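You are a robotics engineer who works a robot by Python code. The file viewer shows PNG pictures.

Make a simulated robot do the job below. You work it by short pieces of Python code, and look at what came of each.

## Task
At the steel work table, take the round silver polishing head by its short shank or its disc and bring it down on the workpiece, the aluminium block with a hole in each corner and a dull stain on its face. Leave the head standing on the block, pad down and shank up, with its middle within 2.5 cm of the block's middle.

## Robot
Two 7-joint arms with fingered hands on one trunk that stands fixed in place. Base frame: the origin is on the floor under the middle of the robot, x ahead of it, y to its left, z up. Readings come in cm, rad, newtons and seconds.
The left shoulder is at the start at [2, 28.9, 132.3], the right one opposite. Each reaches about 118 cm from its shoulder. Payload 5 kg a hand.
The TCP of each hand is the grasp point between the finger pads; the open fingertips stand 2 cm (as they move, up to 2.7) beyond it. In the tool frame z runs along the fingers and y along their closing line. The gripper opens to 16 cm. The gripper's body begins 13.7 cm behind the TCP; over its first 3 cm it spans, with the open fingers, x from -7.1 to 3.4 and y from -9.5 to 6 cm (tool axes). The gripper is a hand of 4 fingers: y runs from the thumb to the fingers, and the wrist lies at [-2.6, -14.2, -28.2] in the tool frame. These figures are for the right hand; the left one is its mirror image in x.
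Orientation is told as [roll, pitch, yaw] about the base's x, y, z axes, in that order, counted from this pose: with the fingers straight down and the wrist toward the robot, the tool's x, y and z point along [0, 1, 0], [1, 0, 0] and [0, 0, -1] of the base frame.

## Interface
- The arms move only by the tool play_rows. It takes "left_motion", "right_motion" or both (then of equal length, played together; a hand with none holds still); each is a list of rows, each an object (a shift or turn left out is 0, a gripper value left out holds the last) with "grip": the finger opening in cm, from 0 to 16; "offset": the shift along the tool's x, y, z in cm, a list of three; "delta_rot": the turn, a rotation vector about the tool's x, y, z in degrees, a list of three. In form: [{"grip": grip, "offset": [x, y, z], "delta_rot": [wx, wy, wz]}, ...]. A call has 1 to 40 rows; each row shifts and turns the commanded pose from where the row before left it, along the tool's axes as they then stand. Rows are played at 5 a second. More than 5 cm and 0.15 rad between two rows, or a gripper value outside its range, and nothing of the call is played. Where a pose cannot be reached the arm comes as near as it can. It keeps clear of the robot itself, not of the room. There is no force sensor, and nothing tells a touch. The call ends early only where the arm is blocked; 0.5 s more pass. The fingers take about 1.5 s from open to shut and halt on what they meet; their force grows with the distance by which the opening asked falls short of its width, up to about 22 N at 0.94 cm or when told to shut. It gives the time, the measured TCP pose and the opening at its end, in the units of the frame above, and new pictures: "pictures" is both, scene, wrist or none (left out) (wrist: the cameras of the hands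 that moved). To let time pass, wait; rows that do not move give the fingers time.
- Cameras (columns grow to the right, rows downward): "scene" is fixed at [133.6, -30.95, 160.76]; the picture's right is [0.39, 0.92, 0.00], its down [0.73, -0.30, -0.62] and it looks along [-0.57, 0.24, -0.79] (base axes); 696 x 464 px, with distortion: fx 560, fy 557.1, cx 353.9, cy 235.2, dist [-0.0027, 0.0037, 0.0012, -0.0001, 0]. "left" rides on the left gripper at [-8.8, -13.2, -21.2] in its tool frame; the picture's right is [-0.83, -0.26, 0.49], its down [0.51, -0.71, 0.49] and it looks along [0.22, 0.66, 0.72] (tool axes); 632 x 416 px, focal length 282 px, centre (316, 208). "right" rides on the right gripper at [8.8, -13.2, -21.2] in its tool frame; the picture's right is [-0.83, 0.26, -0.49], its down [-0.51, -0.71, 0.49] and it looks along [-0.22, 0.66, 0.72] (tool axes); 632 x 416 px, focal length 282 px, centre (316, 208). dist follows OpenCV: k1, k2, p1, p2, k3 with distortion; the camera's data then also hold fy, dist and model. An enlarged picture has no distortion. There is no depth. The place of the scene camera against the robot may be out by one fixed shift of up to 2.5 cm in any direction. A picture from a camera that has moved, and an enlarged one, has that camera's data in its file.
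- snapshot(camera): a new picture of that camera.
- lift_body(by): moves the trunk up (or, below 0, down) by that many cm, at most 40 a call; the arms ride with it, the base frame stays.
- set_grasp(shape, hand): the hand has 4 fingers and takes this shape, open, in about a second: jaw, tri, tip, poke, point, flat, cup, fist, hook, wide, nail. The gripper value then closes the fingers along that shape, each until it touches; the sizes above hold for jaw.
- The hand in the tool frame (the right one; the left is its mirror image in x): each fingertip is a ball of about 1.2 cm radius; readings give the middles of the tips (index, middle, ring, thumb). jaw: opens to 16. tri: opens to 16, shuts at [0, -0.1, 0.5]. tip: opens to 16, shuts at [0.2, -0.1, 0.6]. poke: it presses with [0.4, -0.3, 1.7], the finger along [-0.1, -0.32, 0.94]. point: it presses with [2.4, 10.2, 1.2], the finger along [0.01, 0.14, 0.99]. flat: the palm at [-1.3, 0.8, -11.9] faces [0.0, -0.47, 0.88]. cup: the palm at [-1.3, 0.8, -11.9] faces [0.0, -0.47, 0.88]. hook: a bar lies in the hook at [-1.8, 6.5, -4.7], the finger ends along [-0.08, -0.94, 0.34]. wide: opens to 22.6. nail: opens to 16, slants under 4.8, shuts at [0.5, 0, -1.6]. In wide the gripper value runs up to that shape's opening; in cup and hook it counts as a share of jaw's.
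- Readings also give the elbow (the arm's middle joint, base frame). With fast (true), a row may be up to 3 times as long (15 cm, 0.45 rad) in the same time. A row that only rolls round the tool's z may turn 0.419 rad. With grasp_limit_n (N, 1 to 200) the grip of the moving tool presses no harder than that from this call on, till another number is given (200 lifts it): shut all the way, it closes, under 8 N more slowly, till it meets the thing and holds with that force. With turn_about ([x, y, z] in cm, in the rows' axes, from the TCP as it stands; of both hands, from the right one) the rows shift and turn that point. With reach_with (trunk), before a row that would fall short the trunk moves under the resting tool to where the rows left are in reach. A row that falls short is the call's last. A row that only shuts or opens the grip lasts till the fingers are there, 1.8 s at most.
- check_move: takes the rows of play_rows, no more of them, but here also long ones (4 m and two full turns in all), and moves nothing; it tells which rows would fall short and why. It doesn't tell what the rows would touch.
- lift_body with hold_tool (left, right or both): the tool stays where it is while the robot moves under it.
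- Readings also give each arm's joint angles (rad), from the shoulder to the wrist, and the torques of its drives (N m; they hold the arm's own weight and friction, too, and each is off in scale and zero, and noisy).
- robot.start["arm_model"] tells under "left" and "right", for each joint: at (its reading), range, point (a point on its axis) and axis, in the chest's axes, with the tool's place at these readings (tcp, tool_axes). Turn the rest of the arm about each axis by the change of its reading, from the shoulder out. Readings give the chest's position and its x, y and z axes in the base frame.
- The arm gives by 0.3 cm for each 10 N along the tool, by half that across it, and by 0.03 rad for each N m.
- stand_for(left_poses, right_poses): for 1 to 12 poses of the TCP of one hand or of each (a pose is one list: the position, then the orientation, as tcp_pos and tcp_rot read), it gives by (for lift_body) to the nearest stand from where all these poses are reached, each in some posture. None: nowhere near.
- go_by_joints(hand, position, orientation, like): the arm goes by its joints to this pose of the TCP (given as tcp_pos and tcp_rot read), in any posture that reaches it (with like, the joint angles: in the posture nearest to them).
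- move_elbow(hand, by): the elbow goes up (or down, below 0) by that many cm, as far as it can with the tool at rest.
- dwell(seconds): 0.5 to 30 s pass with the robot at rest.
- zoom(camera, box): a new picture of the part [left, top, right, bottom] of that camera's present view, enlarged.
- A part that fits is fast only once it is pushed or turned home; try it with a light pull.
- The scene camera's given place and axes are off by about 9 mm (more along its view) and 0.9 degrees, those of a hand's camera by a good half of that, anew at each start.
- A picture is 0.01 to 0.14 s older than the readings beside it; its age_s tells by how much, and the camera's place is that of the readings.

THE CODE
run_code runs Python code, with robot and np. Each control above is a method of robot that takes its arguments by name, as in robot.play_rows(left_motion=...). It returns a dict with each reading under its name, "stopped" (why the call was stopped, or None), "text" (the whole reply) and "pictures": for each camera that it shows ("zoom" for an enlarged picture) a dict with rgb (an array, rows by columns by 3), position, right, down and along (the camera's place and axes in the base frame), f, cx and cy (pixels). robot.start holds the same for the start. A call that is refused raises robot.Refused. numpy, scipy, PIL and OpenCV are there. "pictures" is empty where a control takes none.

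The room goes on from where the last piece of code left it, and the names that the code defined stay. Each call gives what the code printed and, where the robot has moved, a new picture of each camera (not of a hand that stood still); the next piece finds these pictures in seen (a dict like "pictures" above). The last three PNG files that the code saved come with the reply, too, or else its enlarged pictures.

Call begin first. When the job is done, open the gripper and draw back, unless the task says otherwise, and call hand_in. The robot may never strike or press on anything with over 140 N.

Request:
begin()

```text
The code runs in /workdir/runs/start0.
time_s: 0.0
left_tcp_pos: [75.36, 15.57, 110.68]
left_tcp_rot: [0.003, 0.002, 0.0]
left_opening: 15.92
left_shape: jaw
left_fingertips: [[-1.08, 9.1, 0.49], [1.85, 9.24, 0.57], [4.83, 9.26, -0.02], [-0.08, -9.3, 0.33]]
left_joint angles: [2.552, -0.321, -0.044, 1.778, 0.934, -0.182, -0.635]
left_joint torques: [47.72, 10.23, -7.02, -19.14, 0.83, 3.02, -0.33]
left_elbow: [28.53, 15.03, 165.95]
right_tcp_pos: [53.53, -34.81, 107.8]
right_tcp_rot: [0.002, 0.002, 0.0]
right_opening: 15.94
right_shape: jaw
right_fingertips: [[1.12, 9.08, 0.53], [-1.91, 9.19, 0.71], [-4.77, 9.29, 0.01], [0.03, -9.27, 0.36]]
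right_joint angles: [2.819, 0.157, -0.176, 2.405, -0.239, 0.251, 0.003]
right_joint torques: [27.55, -6.79, 4.23, -11.45, -0.06, 3.89, 0.08]
right_elbow: [19.13, -36.61, 173.02]
trunk travel left (down, up): [-32.5, 36.5]
chest position: [0.89, -0.23, 132.28]
chest axes: [[1.0, 0.0, -0.0067], [0.0, 1.0, 0.0016], [0.0067, -0.0016, 1.0]]
at 0 s; pictures: scene, right, left
```

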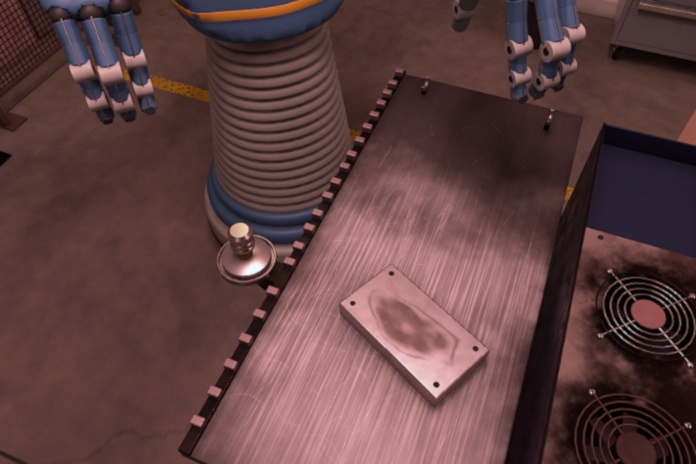

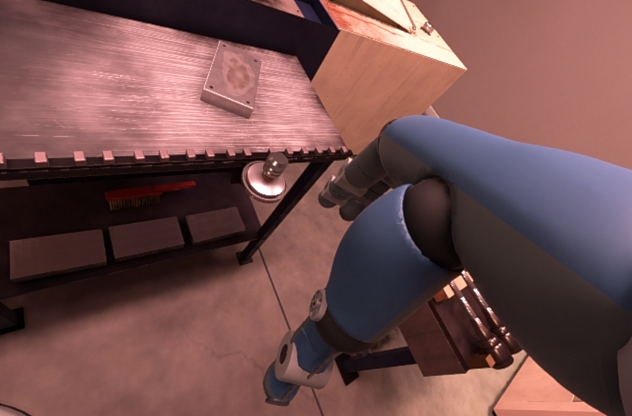

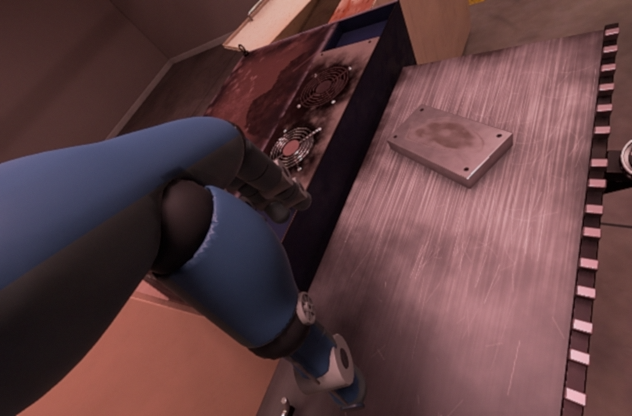

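```python
from PIL import Image
print(robot.start.keys())
for k,v in robot.start['pictures'].items():
    print(k,{a:(b if a!='rgb' else b.shape) for a,b in v.items()})
z1=robot.zoom(camera='scene',box=[195,200,315,310])
z2=robot.zoom(camera='right',box=[215,130,315,220])
z3=robot.zoom(camera='scene',box=[320,250,510,420])
print(z1['text'])
for i,z in enumerate([z1,z2,z3]):
    p=z['pictures']['zoom']
    print({a:(b if a!='rgb' else b.shape) for a,b in p.items()})
    Image.fromarray(p['rgb']).save(f'z{i}.png')
```

```text
dict_keys(['stopped', 'text', 'time_s', 'left_tcp_pos', 'left_tcp_rot', 'left_opening', 'left_shape', 'left_fingertips', 'left_joint angles', 'left_joint torques', 'left_elbow', 'right_tcp_pos', 'right_tcp_rot', 'right_opening', 'right_shape', 'right_fingertips', 'right_joint angles', 'right_joint torques', 'right_elbow', 'trunk travel left (down, up)', 'chest position', 'chest axes', 'pictures', 'arm_model'])
scene {'position': array([133.6 , -30.95, 160.76]), 'right': array([0.387 , 0.9221, 0.    ]), 'down': array([ 0.7258, -0.3046, -0.6168]), 'along': array([-0.5687,  0.2387, -0.7871]), 'f': 560.0, 'cx': 353.9, 'cy': 235.2, 'fy': 557.1, 'dist': array([-0.0027,  0.0037,  0.0012, -0.0001,  0.    ]), 'model': 'radial', 'age_s': 0.099, 'rgb': (464, 696, 3)}
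right {'position': array([ 40.43, -26.18, 128.94]), 'right': array([ 0.2579, -0.8349,  0.4862]), 'down': array([-0.7109, -0.5047, -0.4897]), 'along': array([ 0.6542, -0.2194, -0.7238]), 'f': 282.1, 'cx': 316.0, 'cy': 208.0, 'age_s': 0.089, 'rgb': (416, 632, 3)}
left {'position': array([ 62.24,   6.54, 131.75]), 'right': array([-0.26  , -0.8343, -0.4861]), 'down': array([-0.71  ,  0.5063, -0.4895]), 'along': array([ 0.6545,  0.2178, -0.724 ]), 'f': 282.1, 'cx': 316.0, 'cy': 208.0, 'age_s': 0.08, 'rgb': (416, 632, 3)}
4.16 times; it has an f, cx and cy of its own
{'position': array([133.6 , -30.95, 160.76]), 'right': array([0.387 , 0.9221, 0.    ]), 'down': array([ 0.7258, -0.3046, -0.6168]), 'along': array([-0.5687,  0.2387, -0.7871]), 'f': 2329.4, 'cx': 759.4, 'cy': 147.2, 'age_s': 0.099, 'rgb': (460, 696, 3)}
{'position': array([ 40.43, -26.18, 128.94]), 'right': array([ 0.2579, -0.8349,  0.4862]), 'down': array([-0.7109, -0.5047, -0.4897]), 'along': array([ 0.6542, -0.2194, -0.7238]), 'f': 1303.8, 'cx': 551.7, 'cy': 360.5, 'age_s': 0.089, 'rgb': (416, 632, 3)}
{'position': array([133.6 , -30.95, 160.76]), 'right': array([0.387 , 0.9221, 0.    ]), 'down': array([ 0.7258, -0.3046, -0.6168]), 'along': array([-0.5687,  0.2387, -0.7871]), 'f': 1508.0, 'cx': 183.3, 'cy': -40.0, 'age_s': 0.099, 'rgb': (460, 696, 3)}
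at 0 s; pictures: z0.png, z1.png, z2.png
```

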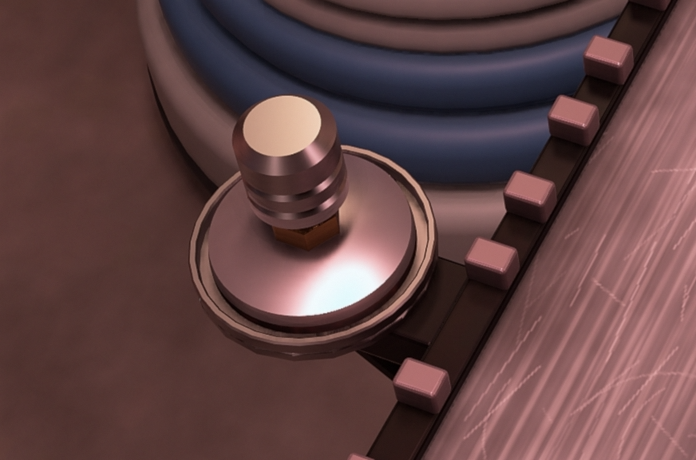

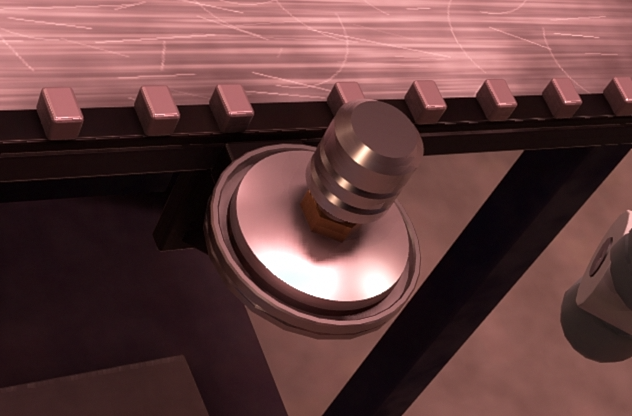

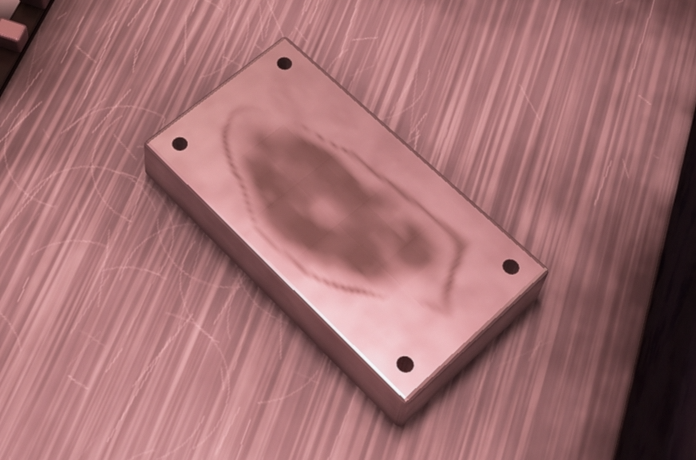

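```python
Z={'s_head':z1['pictures']['zoom'],'r_head':z2['pictures']['zoom'],'s_blk':z3['pictures']['zoom']}
Z['r_blk']=robot.zoom(camera='right',box=[175,30,295,125])['pictures']['zoom']
Z['l_blk']=robot.zoom(camera='left',box=[375,95,525,195])['pictures']['zoom']
Image.fromarray(Z['r_blk']['rgb']).save('a.png')
Image.fromarray(Z['l_blk']['rgb']).save('b.png')
def ray(p,u,v):
    d=p['right']*(u-p['cx'])/p['f']+p['down']*(v-p['cy'])/p.get('fy',p['f'])+p['along']
    return np.array(p['position'],float),d/np.linalg.norm(d)
def tri(*obs):
    A=np.zeros((3,3));b=np.zeros(3)
    rs=[ray(*o) for o in obs]
    for o,d in rs:
        M=np.eye(3)-np.outer(d,d);A+=M;b+=M@o
    x=np.linalg.solve(A,b)
    return x.round(2),[round(float(np.linalg.norm(np.cross(x-o,d))),2) for o,d in rs]
def onz(p,u,v,z):
    o,d=ray(p,u,v);return (o+d*(z-o[2])/d[2]).round(2)
def proj(p,X):
    d=np.array(X,float)-p['position']
    return np.array([p['cx']+p['f']*(d@p['right'])/(d@p['along']),p['cy']+p.get('fy',p['f'])*(d@p['down'])/(d@p['along'])]).round(1)
print(tri((Z['s_head'],282,123),(Z['r_head'],384,131)))
print(tri((Z['s_head'],311,244),(Z['r_head'],318,226)))
```

```text
(array([ 77.6 , -26.88,  94.09]), [0.45, 0.45])
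(array([ 77.99, -26.85,  87.04]), [0.3, 0.3])
at 0 s; pictures: a.png, b.png
```

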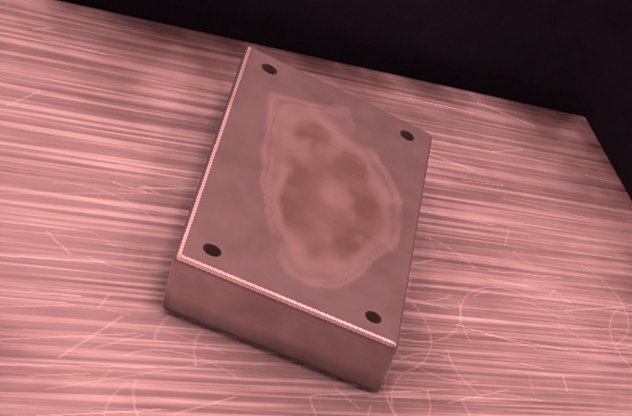

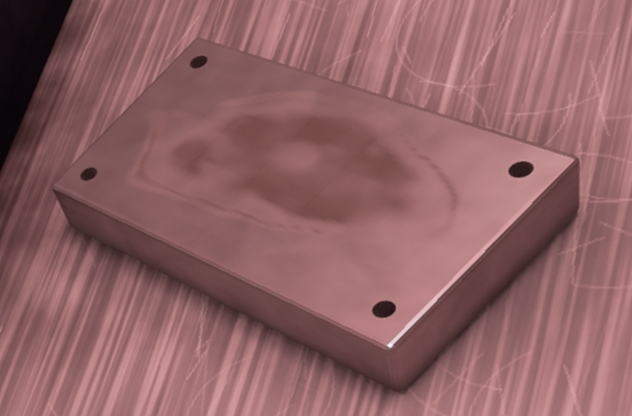

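```python
S=[(284,63),(179,144),(511,267),(405,364)];R=[(212,250),(373,317),(269,69),(407,135)];L=[(384,309),(520,169),(89,174),(198,62)]
for nm,c in [('all',(0,1,2)),('rl',(1,2)),('sr',(0,1)),('sl',(0,2))]:
    P=[]
    for s,r,l in zip(S,R,L):
        o=[(Z['s_blk'],*s),(Z['r_blk'],*r),(Z['l_blk'],*l)]
        x,e=tri(*[o[i] for i in c]);P.append(x);print(nm,x,e)
    print('mean',np.mean(P,0))
print('corner top',tri((Z['r_blk'],179,257),(Z['l_blk'],390,346)),'bottom',tri((Z['r_blk'],165,306),(Z['l_blk'],398,392)))
# head dims
p=Z['s_head'];X=np.array([77.6,-26.9,94.1]);d=(X-p['position'])@p['along'];print(d, 'cm/px',d/p['f'])
X=np.array([78,-26.9,87]);d=(X-p['position'])@p['along'];print(d, 'cm/px',d/p['f'])
```

```text
all [90.97 -7.45 88.64] [0.77, 0.84, 0.13]
all [ 93.54 -14.94  88.59] [0.63, 0.75, 0.23]
all [107.07  -2.01  88.36] [0.9, 0.9, 0.06]
all [109.63  -9.51  88.36] [0.77, 0.85, 0.09]
mean [100.3025  -8.4775  88.4875]
rl [91.96 -7.83 87.44] [0.04, 0.04]
rl [ 94.58 -15.42  87.47] [0.02, 0.02]
rl [108.45  -2.31  87.11] [0.13, 0.13]
rl [111.11  -9.94  87.15] [0.1, 0.1]
mean [101.525   -8.875   87.2925]
sr [90.88 -7.47 88.6 ] [0.8, 0.8]
sr [ 93.38 -14.98  88.52] [0.68, 0.68]
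sr [107.09  -2.03  88.4 ] [0.9, 0.9]
sr [109.59  -9.56  88.38] [0.81, 0.81]
mean [100.235  -8.51   88.475]
sl [90.89 -7.03 89.15] [0.24, 0.24]
sl [ 93.51 -14.53  89.05] [0.14, 0.14]
sl [106.88  -1.58  88.7 ] [0.4, 0.4]
sl [109.47  -9.07  88.68] [0.28, 0.28]
mean [100.1875  -8.0525  88.895 ]
corner top (array([90.34, -7.03, 87.3 ]), [0.04, 0.04]) bottom (array([90.15, -6.96, 84.29]), [0.12, 0.12])
85.282021 cm/px 0.03661115351592684
90.642951 cm/px 0.03891257448269941
at 0 s; pictures: none, as the robot has not moved
```

```python
from scipy.spatial.transform import Rotation as Rot
R0=np.array([[0,1,0],[1,0,0],[0,0,-1.]]).T
def Rm(rpy): return Rot.from_euler('xyz',rpy).as_matrix()@R0
def rpy_of(R): return Rot.from_matrix(R@R0.T).as_euler('xyz')
for pitch in (0,-0.15,-0.3):
  for yaw in (0,0.3):
    r=robot.stand_for(right_poses=[[78.5,-27.3,91,0,pitch,yaw],[78.5,-27.3,103,0,pitch,yaw],[101.5,-8.9,103,0,pitch,yaw],[101.5,-8.9,93,0,pitch,yaw]])
    print(pitch,yaw,r['text'])
r=robot.set_grasp(shape='tri',hand='right');print(r['text'])
print(robot.start['arm_model']['right'])
```

```text
0 0 by: None
0 0.3 by: None
-0.15 0 by: None
-0.15 0.3 by: None
-0.3 0 by: -10.0
-0.3 0.3 by: -10.0
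time_s: 0.9
left_tcp_pos: [75.31, 15.54, 110.72]
left_tcp_rot: [0.003, 0.002, -0.002]
left_opening: 15.92
left_shape: jaw
left_fingertips: [[-1.08, 9.1, 0.49], [1.85, 9.24, 0.57], [4.83, 9.26, -0.02], [-0.08, -9.3, 0.33]]
left_joint angles: [2.553, -0.325, -0.047, 1.778, 0.934, -0.185, -0.634]
left_joint torques: [49.67, 10.26, -8.35, -19.75, 1.01, 2.91, -0.25]
left_elbow: [28.27, 14.58, 165.6]
right_tcp_pos: [53.5, -34.84, 107.84]
right_tcp_rot: [0.002, 0.002, -0.002]
right_opening: 15.76
right_shape: tri
right_fingertips: [[1.48, 9.09, 0.52], [-1.55, 9.14, 0.64], [-4.47, -1.06, -8.4], [0.03, -9.27, 0.36]]
right_joint angles: [2.82, 0.157, -0.178, 2.405, -0.239, 0.25, 0.003]
right_joint torques: [26.56, -7.35, 4.2, -11.31, -0.08, 3.87, 0.13]
right_elbow: [19.25, -36.36, 173.1]
trunk travel left (down, up): [-32.5, 36.5]
chest position: [0.88, -0.24, 132.28]
chest axes: [[1.0, 0.0, -0.0066], [0.0, 1.0, 0.0016], [0.0066, -0.0016, 1.0]]
{'at': [2.81923, 0.15673, -0.17698, 2.40559, -0.23859, 0.25185, 0.00279], 'range': [[-1.15192, 2.96706], [-0.40143, 2.56563], [-2.56563, 2.56563], [0.03491, 2.51327], [-2.86234, 2.86234], [-2.00713, 2.00713], [-3.00197, 3.00197]], 'point': [[1.11, -20.61, 0.13], [1.11, -28.7, 0.15], [5.22, -30.77, 12.75], [18.03, -36.22, 41.0], [26.34, -37.06, 30.2], [37.44, -37.13, 4.41], [40.8, -37.14, 0.06]], 'axis': [[0.0, -1.0, 0.0016], [0.9506, -0.0005, -0.3103], [0.3065, -0.1546, 0.9392], [0.2151, 0.9724, 0.0899], [0.3952, -0.0026, -0.9186], [0.002, -1.0, 0.0037], [0.6117, -0.0017, -0.7911]], 'slides': [False, False, False, False, False, False, False], 'tcp': [52.03, -34.55, -23.61], 'tool_axes': [[0.0002, 1.0, -0.0019], [0.9999, -0.0002, 0.0124], [0.0124, -0.0019, -0.9999]]}
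at 1 s; pictures: scene
```

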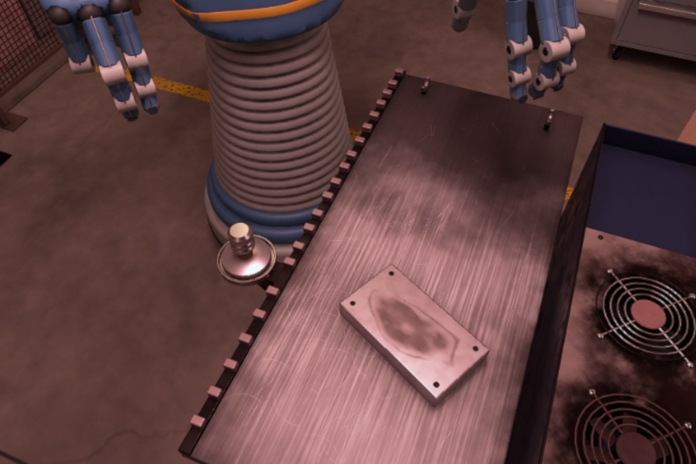

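```python
def rp(yaw,pitch,roll=0):
    R=Rot.from_euler('z',yaw).as_matrix()@Rot.from_euler('y',pitch).as_matrix()@Rot.from_euler('x',roll).as_matrix()
    return list(Rot.from_matrix(R).as_euler('xyz'))
for pitch in (-0.1,-0.15,-0.2,-0.25,-0.3):
  for yaw in (-0.1,0.1,0.3):
    o=rp(yaw,pitch)
    r=robot.stand_for(right_poses=[[101.5,-8.9,98]+o,[101.5,-8.9,93]+o])
    print(pitch,yaw,r['text'])
for roll in (-0.3,-0.45,-0.6,-0.75):
  for yaw in (1.0,1.4,1.75):
    o=rp(yaw,0,roll)
    r=robot.stand_for(right_poses=[[101.5,-8.9,98]+o,[101.5,-8.9,93]+o])
    print('roll',roll,yaw,Rm(o)[:,2].round(2),r['text'])
```

```text
-0.1 -0.1 by: None
-0.1 0.1 by: None
-0.1 0.3 by: None
-0.15 -0.1 by: None
-0.15 0.1 by: None
-0.15 0.3 by: None
-0.2 -0.1 by: None
-0.2 0.1 by: -10.0
-0.2 0.3 by: None
-0.25 -0.1 by: -10.0
-0.25 0.1 by: -10.0
-0.25 0.3 by: -10.0
-0.3 -0.1 by: -10.0
-0.3 0.1 by: -10.0
-0.3 0.3 by: -10.0
roll -0.3 1.0 [ 0.25 -0.16 -0.96] by: None
roll -0.3 1.4 [ 0.29 -0.05 -0.96] by: None
roll -0.3 1.75 [ 0.29  0.05 -0.96] by: None
roll -0.45 1.0 [ 0.37 -0.24 -0.9 ] by: None
roll -0.45 1.4 [ 0.43 -0.07 -0.9 ] by: None
roll -0.45 1.75 [ 0.43  0.08 -0.9 ] by: None
roll -0.6 1.0 [ 0.48 -0.31 -0.83] by: -10.0
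roll -0.6 1.4 [ 0.56 -0.1  -0.83] by: None
roll -0.6 1.75 [ 0.56  0.1  -0.83] by: None
roll -0.75 1.0 [ 0.57 -0.37 -0.73] by: -10.0
roll -0.75 1.4 [ 0.67 -0.12 -0.73] by: -10.0
roll -0.75 1.75 [ 0.67  0.12 -0.73] by: None
at 1 s; pictures: scene
```

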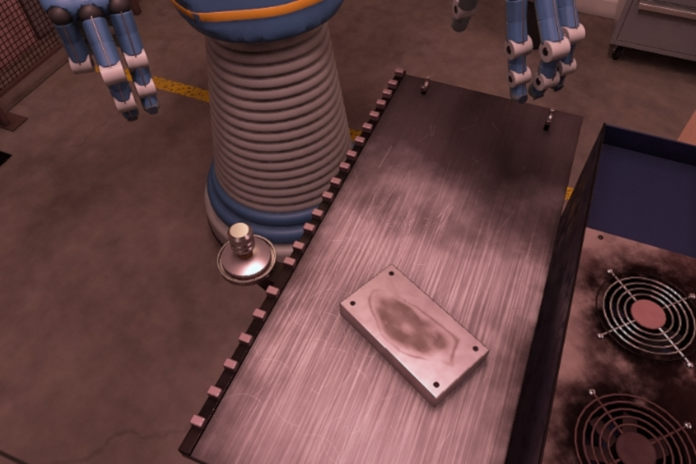

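```python
st={'r':r}
def state():
    return robot.dwell(seconds=0.5)
def rows_to(p0,o0,p1,o1,step=2.5,rstep=0.08,grip=None,n=None):
    p0=np.array(p0,float);p1=np.array(p1,float);Ra=Rm(o0);Rb=Rm(o1)
    rv=Rot.from_matrix(Ra.T@Rb).as_rotvec()
    if n is None: n=max(1,int(np.ceil(max(np.linalg.norm(p1-p0)/step,np.linalg.norm(rv)/rstep))))
    rows=[];R=Ra.copy()
    for i in range(n):
        row={'offset':[float(x) for x in R.T@(p1-p0)/n],'delta_rot':[float(x) for x in np.degrees(rv/n)]}
        if grip is not None: row['grip']=grip
        rows.append(row);R=R@Rot.from_rotvec(rv/n).as_matrix()
    return rows
def brief(r,h='right'):
    print('t',r['time_s'],'stopped',r['stopped'],h,r[h+'_tcp_pos'],r[h+'_tcp_rot'],'open',r[h+'_opening'],'\n tips',r[h+'_fingertips'],'\n q',r[h+'_joint angles'],'\n tq',r[h+'_joint torques'],'elbow',r[h+'_elbow'],'chest',r['chest position'])
def go(h,p,o,pictures='none',kw={},**k):
    r0=st['r']
    rows=rows_to(r0[h+'_tcp_pos'],r0[h+'_tcp_rot'],p,o,**k)
    r=robot.play_rows(**{h+'_motion':rows},pictures=pictures,**kw);st['r']=r;brief(r,h);return r
r=robot.lift_body(by=-10,hold_tool='both');st['r']=r;brief(r);brief(r,'left')
go('left',[72,15.5,110.7],rp(-0.3,0))
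G=rp(0.1,-0.24)
go('right',[68,-29,108],G)
```

```text
t 2.6 stopped None right [53.54, -34.77, 107.8] [0.002, 0.004, 0.0] open 15.77 
 tips [[1.48, 9.09, 0.52], [-1.55, 9.14, 0.64], [-4.34, -1.09, -8.73], [0.03, -9.27, 0.36]] 
 q [2.958, 0.154, -0.169, 2.377, -0.288, 0.082, 0.059] 
 tq [25.32, -6.38, 4.52, -13.87, -0.15, 3.92, 0.13] elbow [13.33, -36.31, 169.16] chest [0.75, -0.25, 126.33]
t 2.6 stopped None left [75.36, 15.56, 110.67] [0.003, 0.002, 0.0] open 15.92 
 tips [[-1.08, 9.1, 0.49], [1.85, 9.24, 0.57], [4.83, 9.26, -0.02], [-0.08, -9.3, 0.33]] 
 q [2.625, -0.389, -0.119, 1.745, 0.901, -0.333, -0.559] 
 tq [47.78, 12.85, -10.47, -19.41, 1.18, 3.48, -0.08] elbow [25.62, 12.35, 160.74] chest [0.75, -0.25, 126.33]
t 4.7 stopped None left [72.08, 15.44, 110.67] [-0.005, -0.006, -0.3] open 15.92 
 tips [[-1.08, 9.1, 0.49], [1.85, 9.24, 0.57], [4.83, 9.26, -0.02], [-0.08, -9.3, 0.33]] 
 q [2.669, -0.075, 0.08, 1.833, 0.684, -0.232, -0.805] 
 tq [44.9, 5.97, 1.99, -21.13, 1.07, 2.55, -0.28] elbow [25.22, 25.43, 164.43] chest [0.69, -0.18, 126.23]
t 7.3 stopped None right [68.08, -28.92, 108.02] [-0.004, -0.239, 0.1] open 15.77 
 tips [[1.48, 9.09, 0.52], [-1.55, 9.14, 0.64], [-4.34, -1.09, -8.73], [0.03, -9.27, 0.36]] 
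 q [2.742, 0.134, -0.035, 2.192, -0.209, 0.339, -0.007] 
 tq [33.17, -4.03, 5.25, -14.82, -0.02, 4.79, 0.25] elbow [22.38, -35.2, 165.85] chest [0.85, -0.16, 126.26]
at 7 s; pictures: scene, right, left
```

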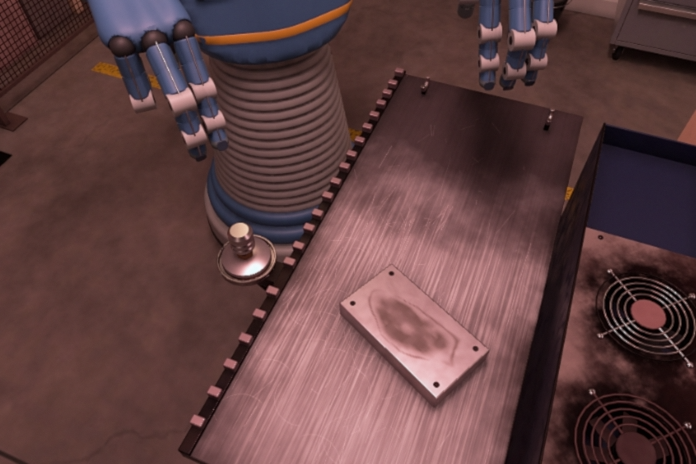

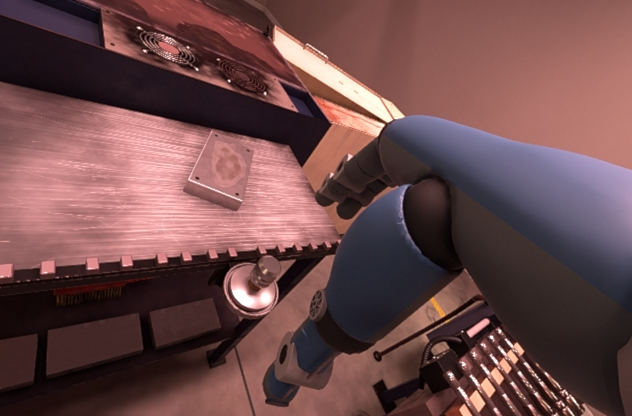

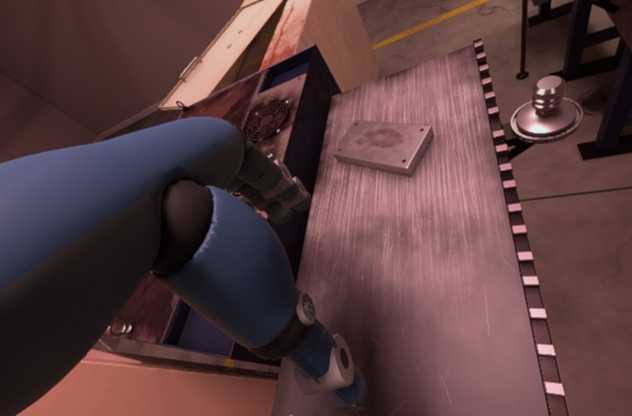

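```python
r=robot.lift_body(by=-4,hold_tool='both');st['r']=r;brief(r);brief(r,'left')
Z['r_head2']=robot.zoom(camera='right',box=[200,245,306,325])['pictures']['zoom']
Z['l_head2']=robot.zoom(camera='left',box=[495,70,601,150])['pictures']['zoom']
Image.fromarray(Z['r_head2']['rgb']).save('a.png')
Image.fromarray(Z['l_head2']['rgb']).save('b.png')
```

```text
t 8.7 stopped None right [68.18, -28.87, 108.01] [-0.004, -0.239, 0.1] open 15.77 
 tips [[1.48, 9.09, 0.52], [-1.55, 9.14, 0.64], [-4.34, -1.09, -8.73], [0.03, -9.27, 0.36]] 
 q [2.815, 0.14, -0.028, 2.171, -0.216, 0.244, 0.003] 
 tq [32.48, -3.31, 5.26, -15.96, -0.05, 4.82, 0.19] elbow [19.42, -35.28, 163.3] chest [0.81, -0.09, 122.5]
t 8.7 stopped None left [71.86, 15.59, 110.71] [-0.005, -0.004, -0.3] open 15.92 
 tips [[-1.08, 9.1, 0.49], [1.85, 9.24, 0.57], [4.83, 9.26, -0.02], [-0.08, -9.3, 0.33]] 
 q [2.723, -0.134, 0.028, 1.803, 0.733, -0.34, -0.808] 
 tq [46.14, 6.85, -2.75, -21.76, 1.36, 2.51, -0.18] elbow [23.4, 23.3, 161.55] chest [0.81, -0.09, 122.5]
at 9 s; pictures: scene, a.png, b.png
```

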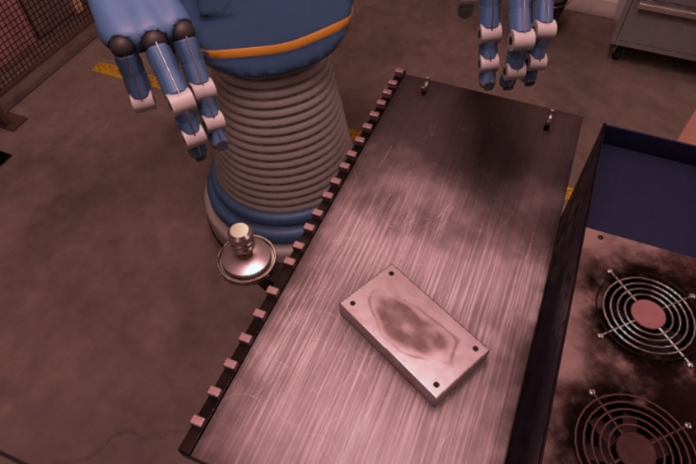

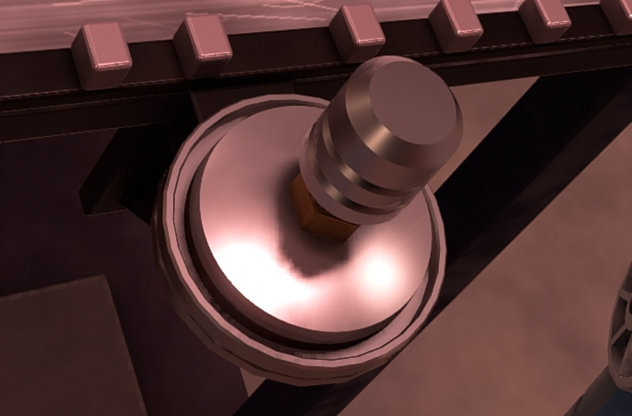

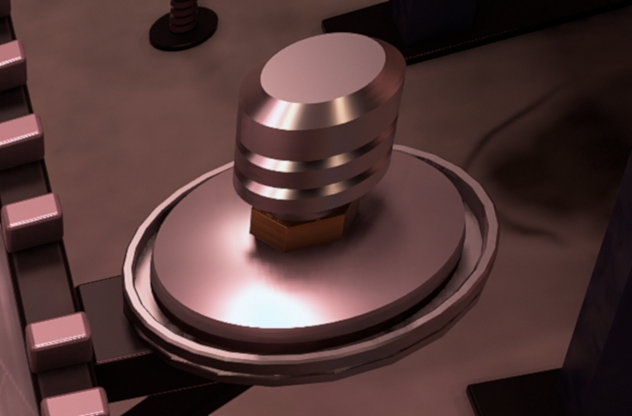

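```python
import cv2
print(tri((Z['r_head2'],412,103),(Z['l_head2'],323,68)))
print(tri((Z['r_head'],384,131),(Z['l_head2'],323,68)))
from scipy.optimize import least_squares
def fitc(obs,x0):
    def res(x):
        out=[]
        for p,pts in obs:
            for u,v in pts:
                o,d=ray(p,u,v);q=o+d*(x[2]-o[2])/d[2]
                out.append(np.hypot(q[0]-x[0],q[1]-x[1])-x[3])
        return out
    s=least_squares(res,x0);return s.x.round(2),np.abs(s.fun).max().round(2)
print('top',fitc([(Z['r_head2'],[(369,95),(405,62),(455,110),(420,144),(380,72),(445,134)]),(Z['l_head2'],[(261,80),(345,33),(385,55),(305,102),(280,51),(365,86)])],[78,-27,93,1.4]))
print('disc upper edge',fitc([(Z['r_head2'],[(200,205),(235,127),(290,106),(230,290),(320,332),(400,308),(432,240)]),(Z['l_head2'],[(154,258),(190,194),(200,315),(270,328),(370,303),(440,254),(464,205),(440,165)])],[78,-27,86,4]))
```

```text
(array([ 78.81, -27.25,  93.16]), [0.15, 0.15])
(array([ 78.93, -27.42,  92.99]), [0.13, 0.13])
top (array([ 78.83, -27.27,  93.23,   1.38]), np.float64(0.19))
disc upper edge (array([ 78.82, -27.3 ,  86.63,   3.9 ]), np.float64(0.35))
at 9 s; pictures: none, as the robot has not moved
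```

```python
def draw(p,circs,name,c=(78.82,-27.28)):
    im=p['rgb'].copy()
    for z,rad,col in circs:
        pts=np.array([proj(p,[c[0]+rad*np.cos(a),c[1]+rad*np.sin(a),z]) for a in np.linspace(0,2*np.pi,40)])
        for q in pts: cv2.circle(im,(int(round(q[0])),int(round(q[1]))),1,col,-1)
    Image.fromarray(im).resize((im.shape[1]*3//2,im.shape[0]*3//2)).save(name)
C=[(93.2,1.38,(0,255,0)),(92.4,1.9,(255,255,0)),(89.0,1.9,(0,255,255)),(86.6,3.9,(0,255,0)),(85.6,4.65,(0,128,255))]
draw(Z['l_head2'],C,'a.png');draw(Z['r_head2'],C,'b.png')
```

```text
at 9 s; pictures: a.png, b.png
```

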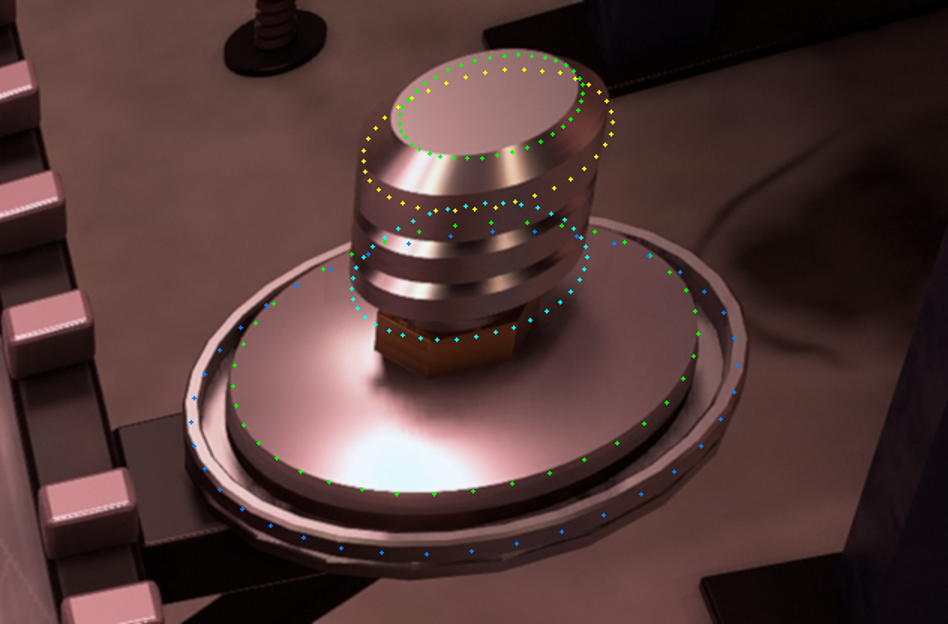

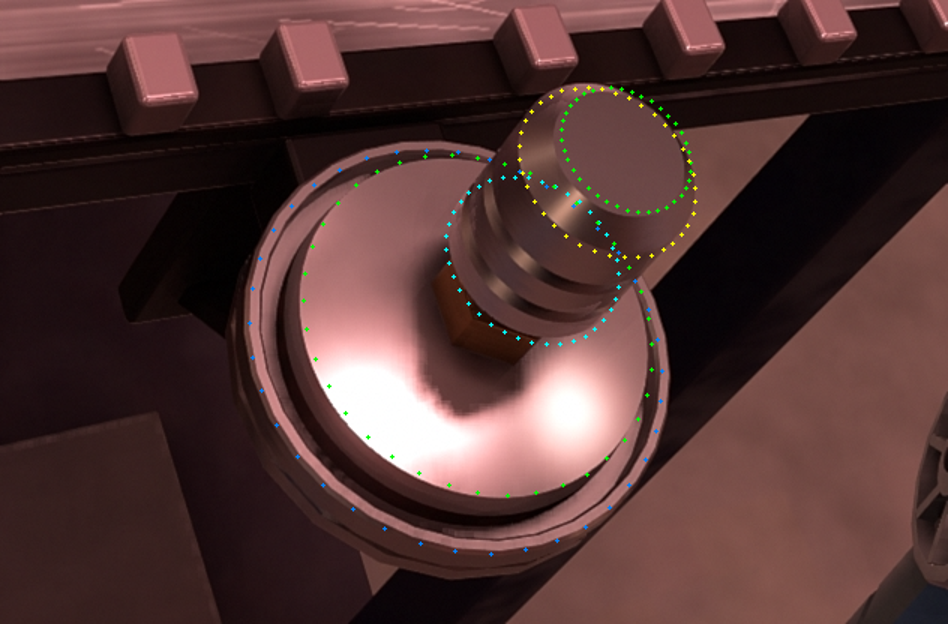

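```python
for g in (3.0,3.8,7.5):
    r=robot.play_rows(right_motion=[{'grip':g},{'grip':g}],pictures='both' if g==3.8 else 'none');st['r']=r
    print(g,r['right_opening'],r['right_fingertips'])
    if g==3.8:
        Image.fromarray(r['pictures']['right']['rgb']).save('a.png')
        Image.fromarray(robot.zoom(camera='scene',box=[80,0,280,200])['pictures']['zoom']['rgb']).save('b.png')
```

```text
3.0 2.98 [[1.46, 2.75, 0.66], [-1.48, 2.68, 0.67], [-4.34, -1.09, -8.73], [-0.01, -2.92, 0.4]]
3.8 3.66 [[1.54, 3.07, 0.69], [-1.53, 3.03, 0.6], [-4.34, -1.09, -8.73], [0.02, -3.11, 0.42]]
7.5 7.36 [[1.49, 5.04, 0.69], [-1.53, 4.92, 0.61], [-4.34, -1.09, -8.73], [-0.02, -5.13, 0.41]]
at 14 s; pictures: scene, right, a.png, b.png
```

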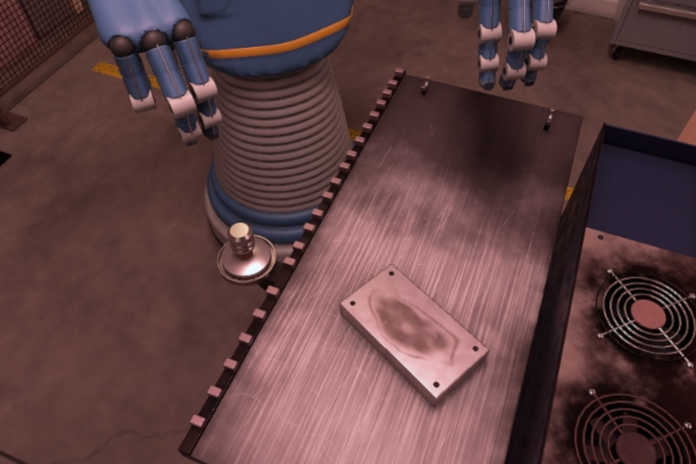

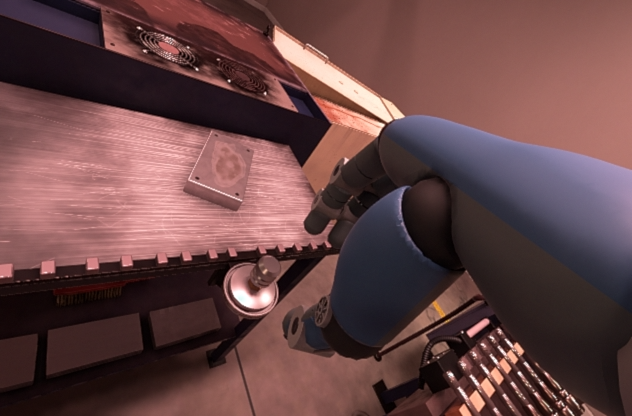

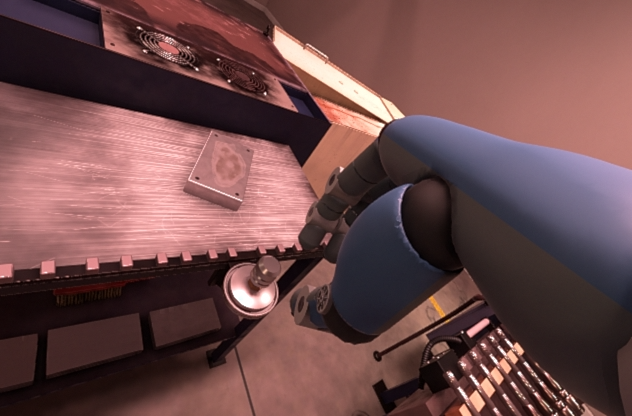

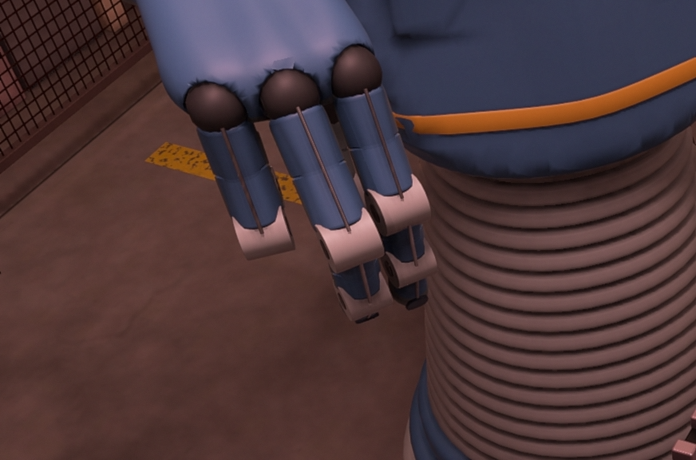

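```python
r=go('right',[78.54,-27.31,104],G)
r=go('right',[78.54,-27.31,96.5],G,step=1.5)
way=[[78.54,-27.31,96.5],[78.54,-27.31,91.4],[78.54,-27.31,100],[101.2,-8.9,100],[101.2,-8.9,93]]
rows=[]
for a,b in zip(way[:-1],way[1:]): rows+=rows_to(a,G,b,G,step=4)
print(robot.check_move(right_motion=rows)['text'])
Image.fromarray(robot.zoom(camera='left',box=[470,0,632,150])['pictures']['zoom']['rgb']).save('a.png')
Image.fromarray(robot.zoom(camera='scene',box=[160,150,340,300])['pictures']['zoom']['rgb']).save('b.png')
```

```text
t 15.1 stopped None right [78.52, -27.37, 104.06] [0.003, -0.236, 0.101] open 7.36 
 tips [[1.49, 5.04, 0.69], [-1.53, 4.92, 0.61], [-4.34, -1.09, -8.73], [-0.02, -5.13, 0.41]] 
 q [2.58, 0.12, 0.026, 1.894, -0.201, 0.195, 0.017] 
 tq [40.82, -2.68, 5.69, -17.39, 0.06, 4.42, 0.28] elbow [28.64, -34.49, 158.38] chest [0.82, -0.05, 122.62]
t 16.8 stopped None right [78.58, -27.36, 96.42] [0.001, -0.246, 0.1] open 7.36 
 tips [[1.49, 5.04, 0.69], [-1.53, 4.92, 0.61], [-4.34, -1.09, -8.73], [-0.02, -5.13, 0.41]] 
 q [2.445, 0.105, 0.014, 1.909, -0.19, 0.358, 0.009] 
 tq [42.99, -2.38, 4.81, -14.51, 0.05, 4.68, 0.18] elbow [33.34, -33.4, 154.39] chest [0.8, -0.04, 122.62]
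every row is in reach
right fingertips at the last pose, as now bent (base frame): [[106.0, -6.8, 93.8], [106.3, -9.8, 93.9], [98.4, -13.5, 101.4], [96.3, -9.3, 91.6]]
at 17 s; pictures: scene, right, a.png, b.png
```

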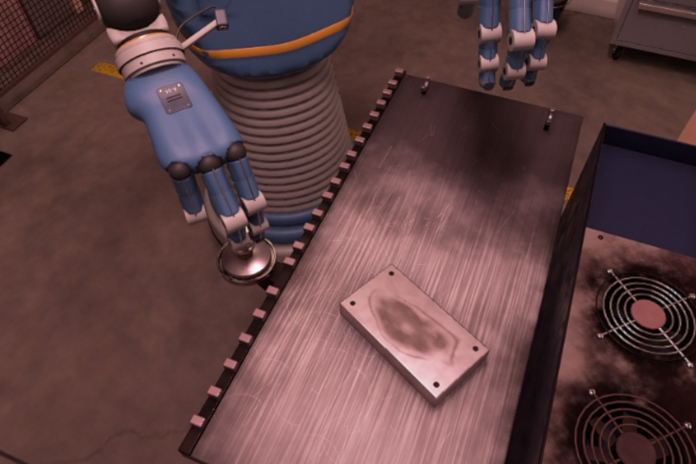

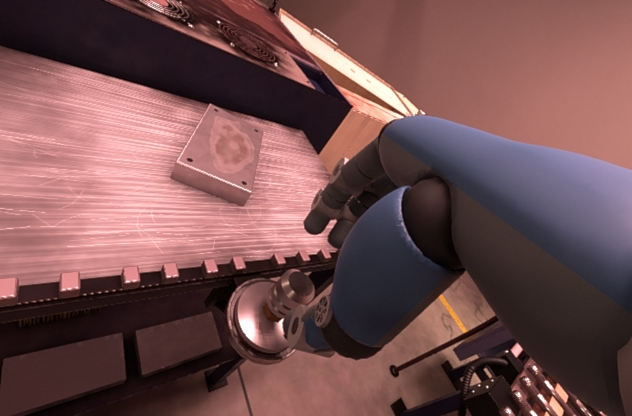

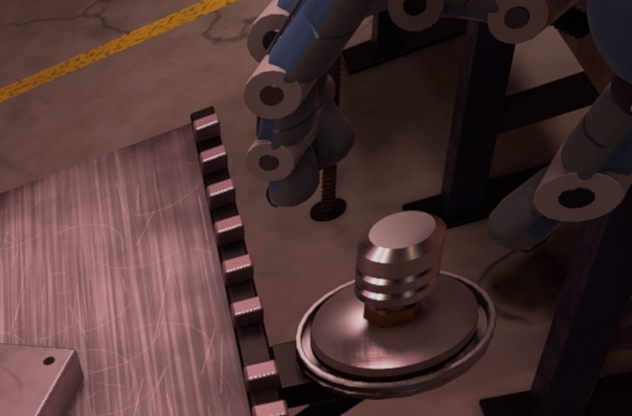

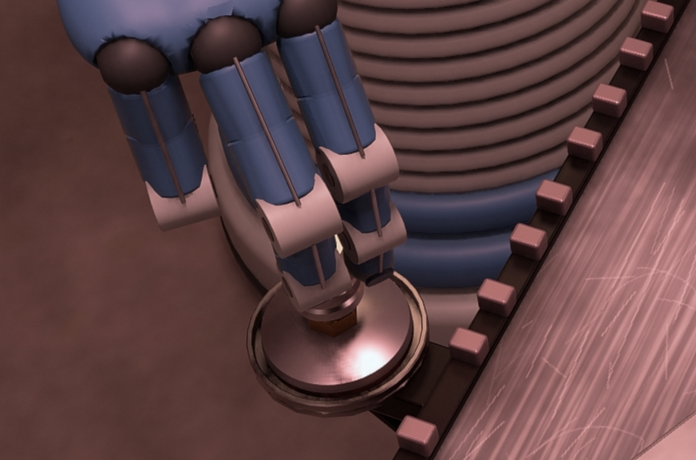

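```python
r=go('right',[78.54,-27.31,91.4],G,step=1.0)
def tips(r,h='right'):
    return (np.array(r[h+'_tcp_pos'])+np.array(r[h+'_fingertips'])@Rm(r[h+'_tcp_rot']).T).round(2)
print(tips(r))
def look(cam,box,name,marks=()):
    p=robot.zoom(camera=cam,box=box)['pictures']['zoom'];im=p['rgb'].copy()
    for X in marks:
        q=proj(p,X);cv2.circle(im,(int(round(q[0])),int(round(q[1]))),3,(0,255,0),-1)
    Image.fromarray(im).save(name);return p
M=list(tips(r)[[0,1,3]])+[[78.82,-27.28,93.2]]
Z['l3']=look('left',[485,30,625,150],'a.png',M)
Z['r3']=look('right',[220,200,400,370],'b.png',M)
Z['s3']=look('scene',[180,170,320,300],'c.png')
```

```text
t 18.7 stopped None right [78.35, -27.19, 91.49] [0.001, -0.246, 0.1] open 7.36 
 tips [[1.49, 5.04, 0.69], [-1.53, 4.92, 0.61], [-4.34, -1.09, -8.73], [-0.02, -5.13, 0.41]] 
 q [2.353, 0.098, 0.01, 1.901, -0.182, 0.443, 0.002] 
 tq [43.76, -0.99, 4.35, -13.4, -0.14, 4.68, 0.17] elbow [36.0, -32.87, 151.49] chest [0.8, -0.03, 122.62]
[[ 83.23 -25.2   92.05]
 [ 83.4  -28.22  92.1 ]
 [ 75.62 -31.83  99.69]
 [ 73.5  -27.7   89.84]]
at 19 s; pictures: scene, right, a.png, b.png, c.png
```

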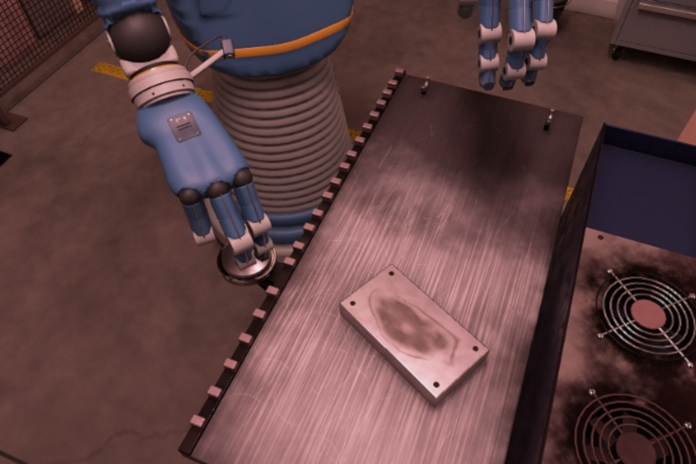

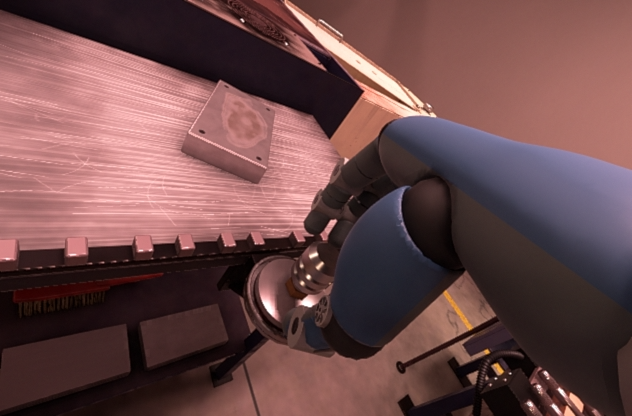

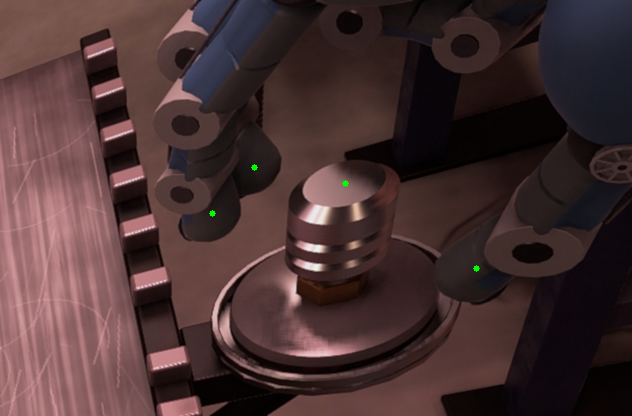

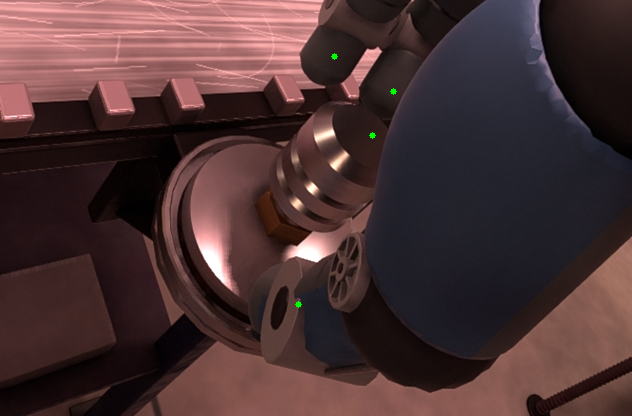

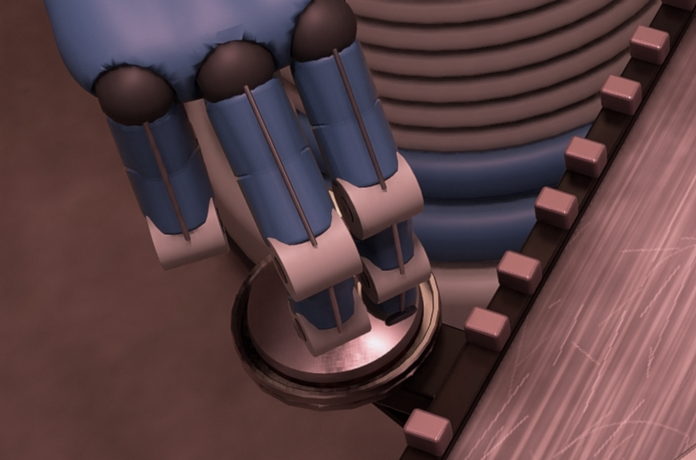

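```python
r=go('right',[78.54,-27.31,91.4],G,step=1.0)
r=robot.play_rows(right_motion=[{'grip':4.6},{'grip':4.6}]);st['r']=r;brief(r)
r=robot.play_rows(right_motion=[{'grip':0},{'grip':0},{'grip':0}],grasp_limit_n=6);st['r']=r;brief(r)
look('left',[485,30,625,150],'a.png')
r=robot.play_rows(right_motion=[{'grip':0},{'grip':0},{'grip':0}],grasp_limit_n=16);st['r']=r;brief(r)
print(tips(r))
Z['l4']=look('left',[485,30,625,150],'b.png')
Z['r4']=look('right',[220,200,400,370],'c.png')
```

```text
t 19.7 stopped None right [78.69, -27.24, 91.41] [-0.003, -0.232, 0.101] open 7.36 
 tips [[1.49, 5.04, 0.69], [-1.53, 4.92, 0.61], [-4.34, -1.09, -8.73], [-0.02, -5.13, 0.41]] 
 q [2.351, 0.094, 0.01, 1.887, -0.182, 0.419, 0.003] 
 tq [44.43, -1.99, 4.39, -12.99, -0.07, 4.71, 0.19] elbow [36.17, -33.01, 151.26] chest [0.8, -0.03, 122.62]
t 21.1 stopped None right [78.63, -27.22, 91.45] [-0.003, -0.232, 0.101] open 4.51 
 tips [[1.53, 3.51, 0.68], [-1.5, 3.51, 0.62], [-4.47, -1.11, -8.68], [0.04, -3.72, 0.44]] 
 q [2.351, 0.094, 0.01, 1.888, -0.182, 0.419, 0.003] 
 tq [43.67, -0.81, 4.58, -13.3, -0.12, 4.67, 0.23] elbow [36.14, -33.07, 151.79] chest [0.81, -0.03, 122.62]
t 23.1 stopped None right [78.6, -27.26, 91.42] [-0.002, -0.232, 0.101] open 2.7 
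 tips [[1.58, 2.61, 0.67], [-1.39, 2.58, 0.64], [-4.59, -0.95, -10.06], [0.02, -2.83, 0.49]] 
 q [2.351, 0.096, 0.01, 1.887, -0.183, 0.415, 0.003] 
 tq [45.14, -1.35, 4.45, -14.29, 0.01, 5.16, 0.15] elbow [36.14, -33.07, 151.79] chest [0.81, -0.03, 122.62]
t 23.8 stopped None right [78.59, -27.27, 91.41] [-0.002, -0.23, 0.101] open 2.54 
 tips [[1.49, 2.54, 0.58], [-1.53, 2.53, 0.67], [-4.5, -0.78, -10.28], [-0.05, -2.62, 0.51]] 
 q [2.351, 0.096, 0.01, 1.887, -0.183, 0.414, 0.003] 
 tq [45.41, -0.95, 5.06, -14.62, 0.02, 5.14, 0.19] elbow [36.14, -33.07, 151.79] chest [0.81, -0.04, 122.62]
[[ 81.03 -25.53  91.42]
 [ 81.35 -28.53  91.34]
 [ 75.95 -32.04 101.25]
 [ 76.17 -27.57  90.32]]
at 24 s; pictures: scene, right, a.png, b.png, c.png
```

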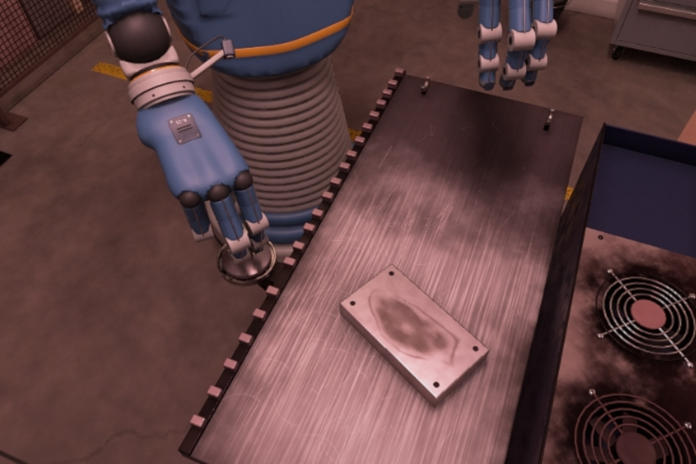

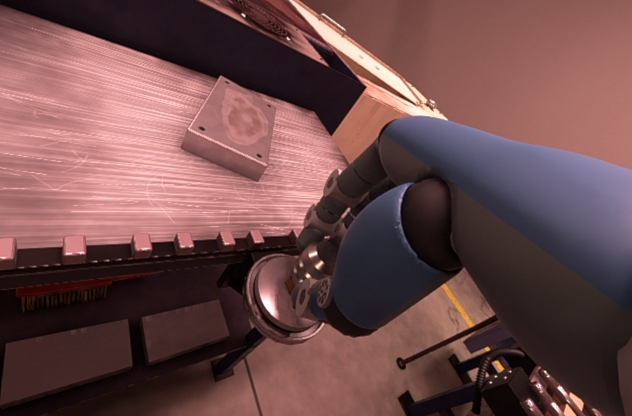

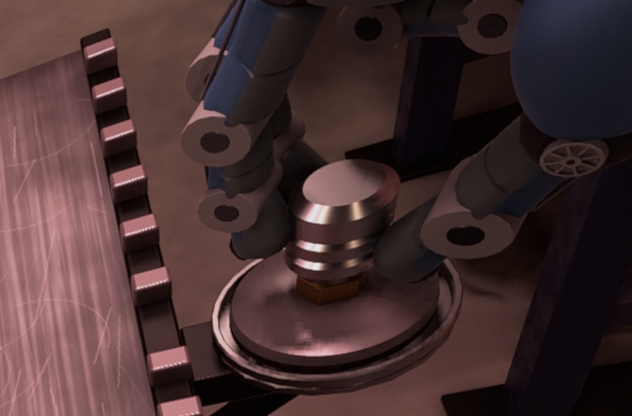

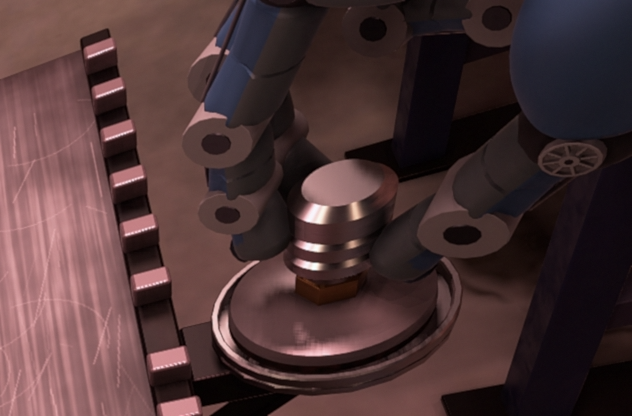

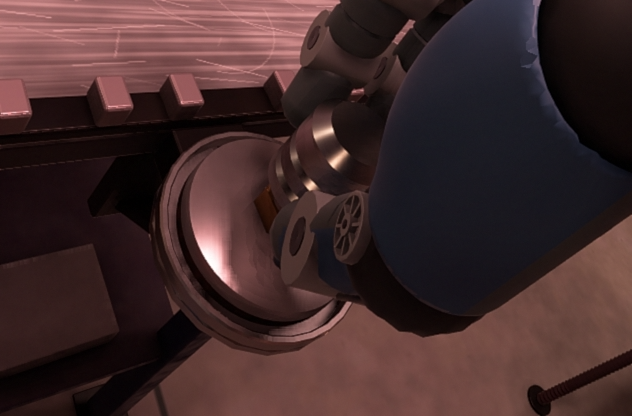

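```python
grasp_r=st['r']
G2=grasp_r['right_tcp_rot']
r=go('right',[78.59,-27.27,94.4],G2,step=0.5)
Z['l5']=look('left',[485,15,625,135],'a.png')
Z['r5']=look('right',[220,200,400,370],'b.png')
Z['s5']=look('scene',[180,170,320,300],'c.png')
```

```text
t 25.6 stopped None right [78.57, -27.4, 94.37] [-0.002, -0.234, 0.101] open 2.49 
 tips [[1.49, 2.54, 0.58], [-1.56, 2.39, 0.61], [-4.5, -0.78, -10.28], [0.04, -2.71, 0.44]] 
 q [2.41, 0.101, 0.012, 1.897, -0.187, 0.368, 0.005] 
 tq [45.86, -2.12, 5.41, -16.41, 0.06, 5.52, 0.33] elbow [34.4, -33.33, 153.41] chest [0.83, -0.05, 122.61]
at 26 s; pictures: scene, right, a.png, b.png, c.png
```

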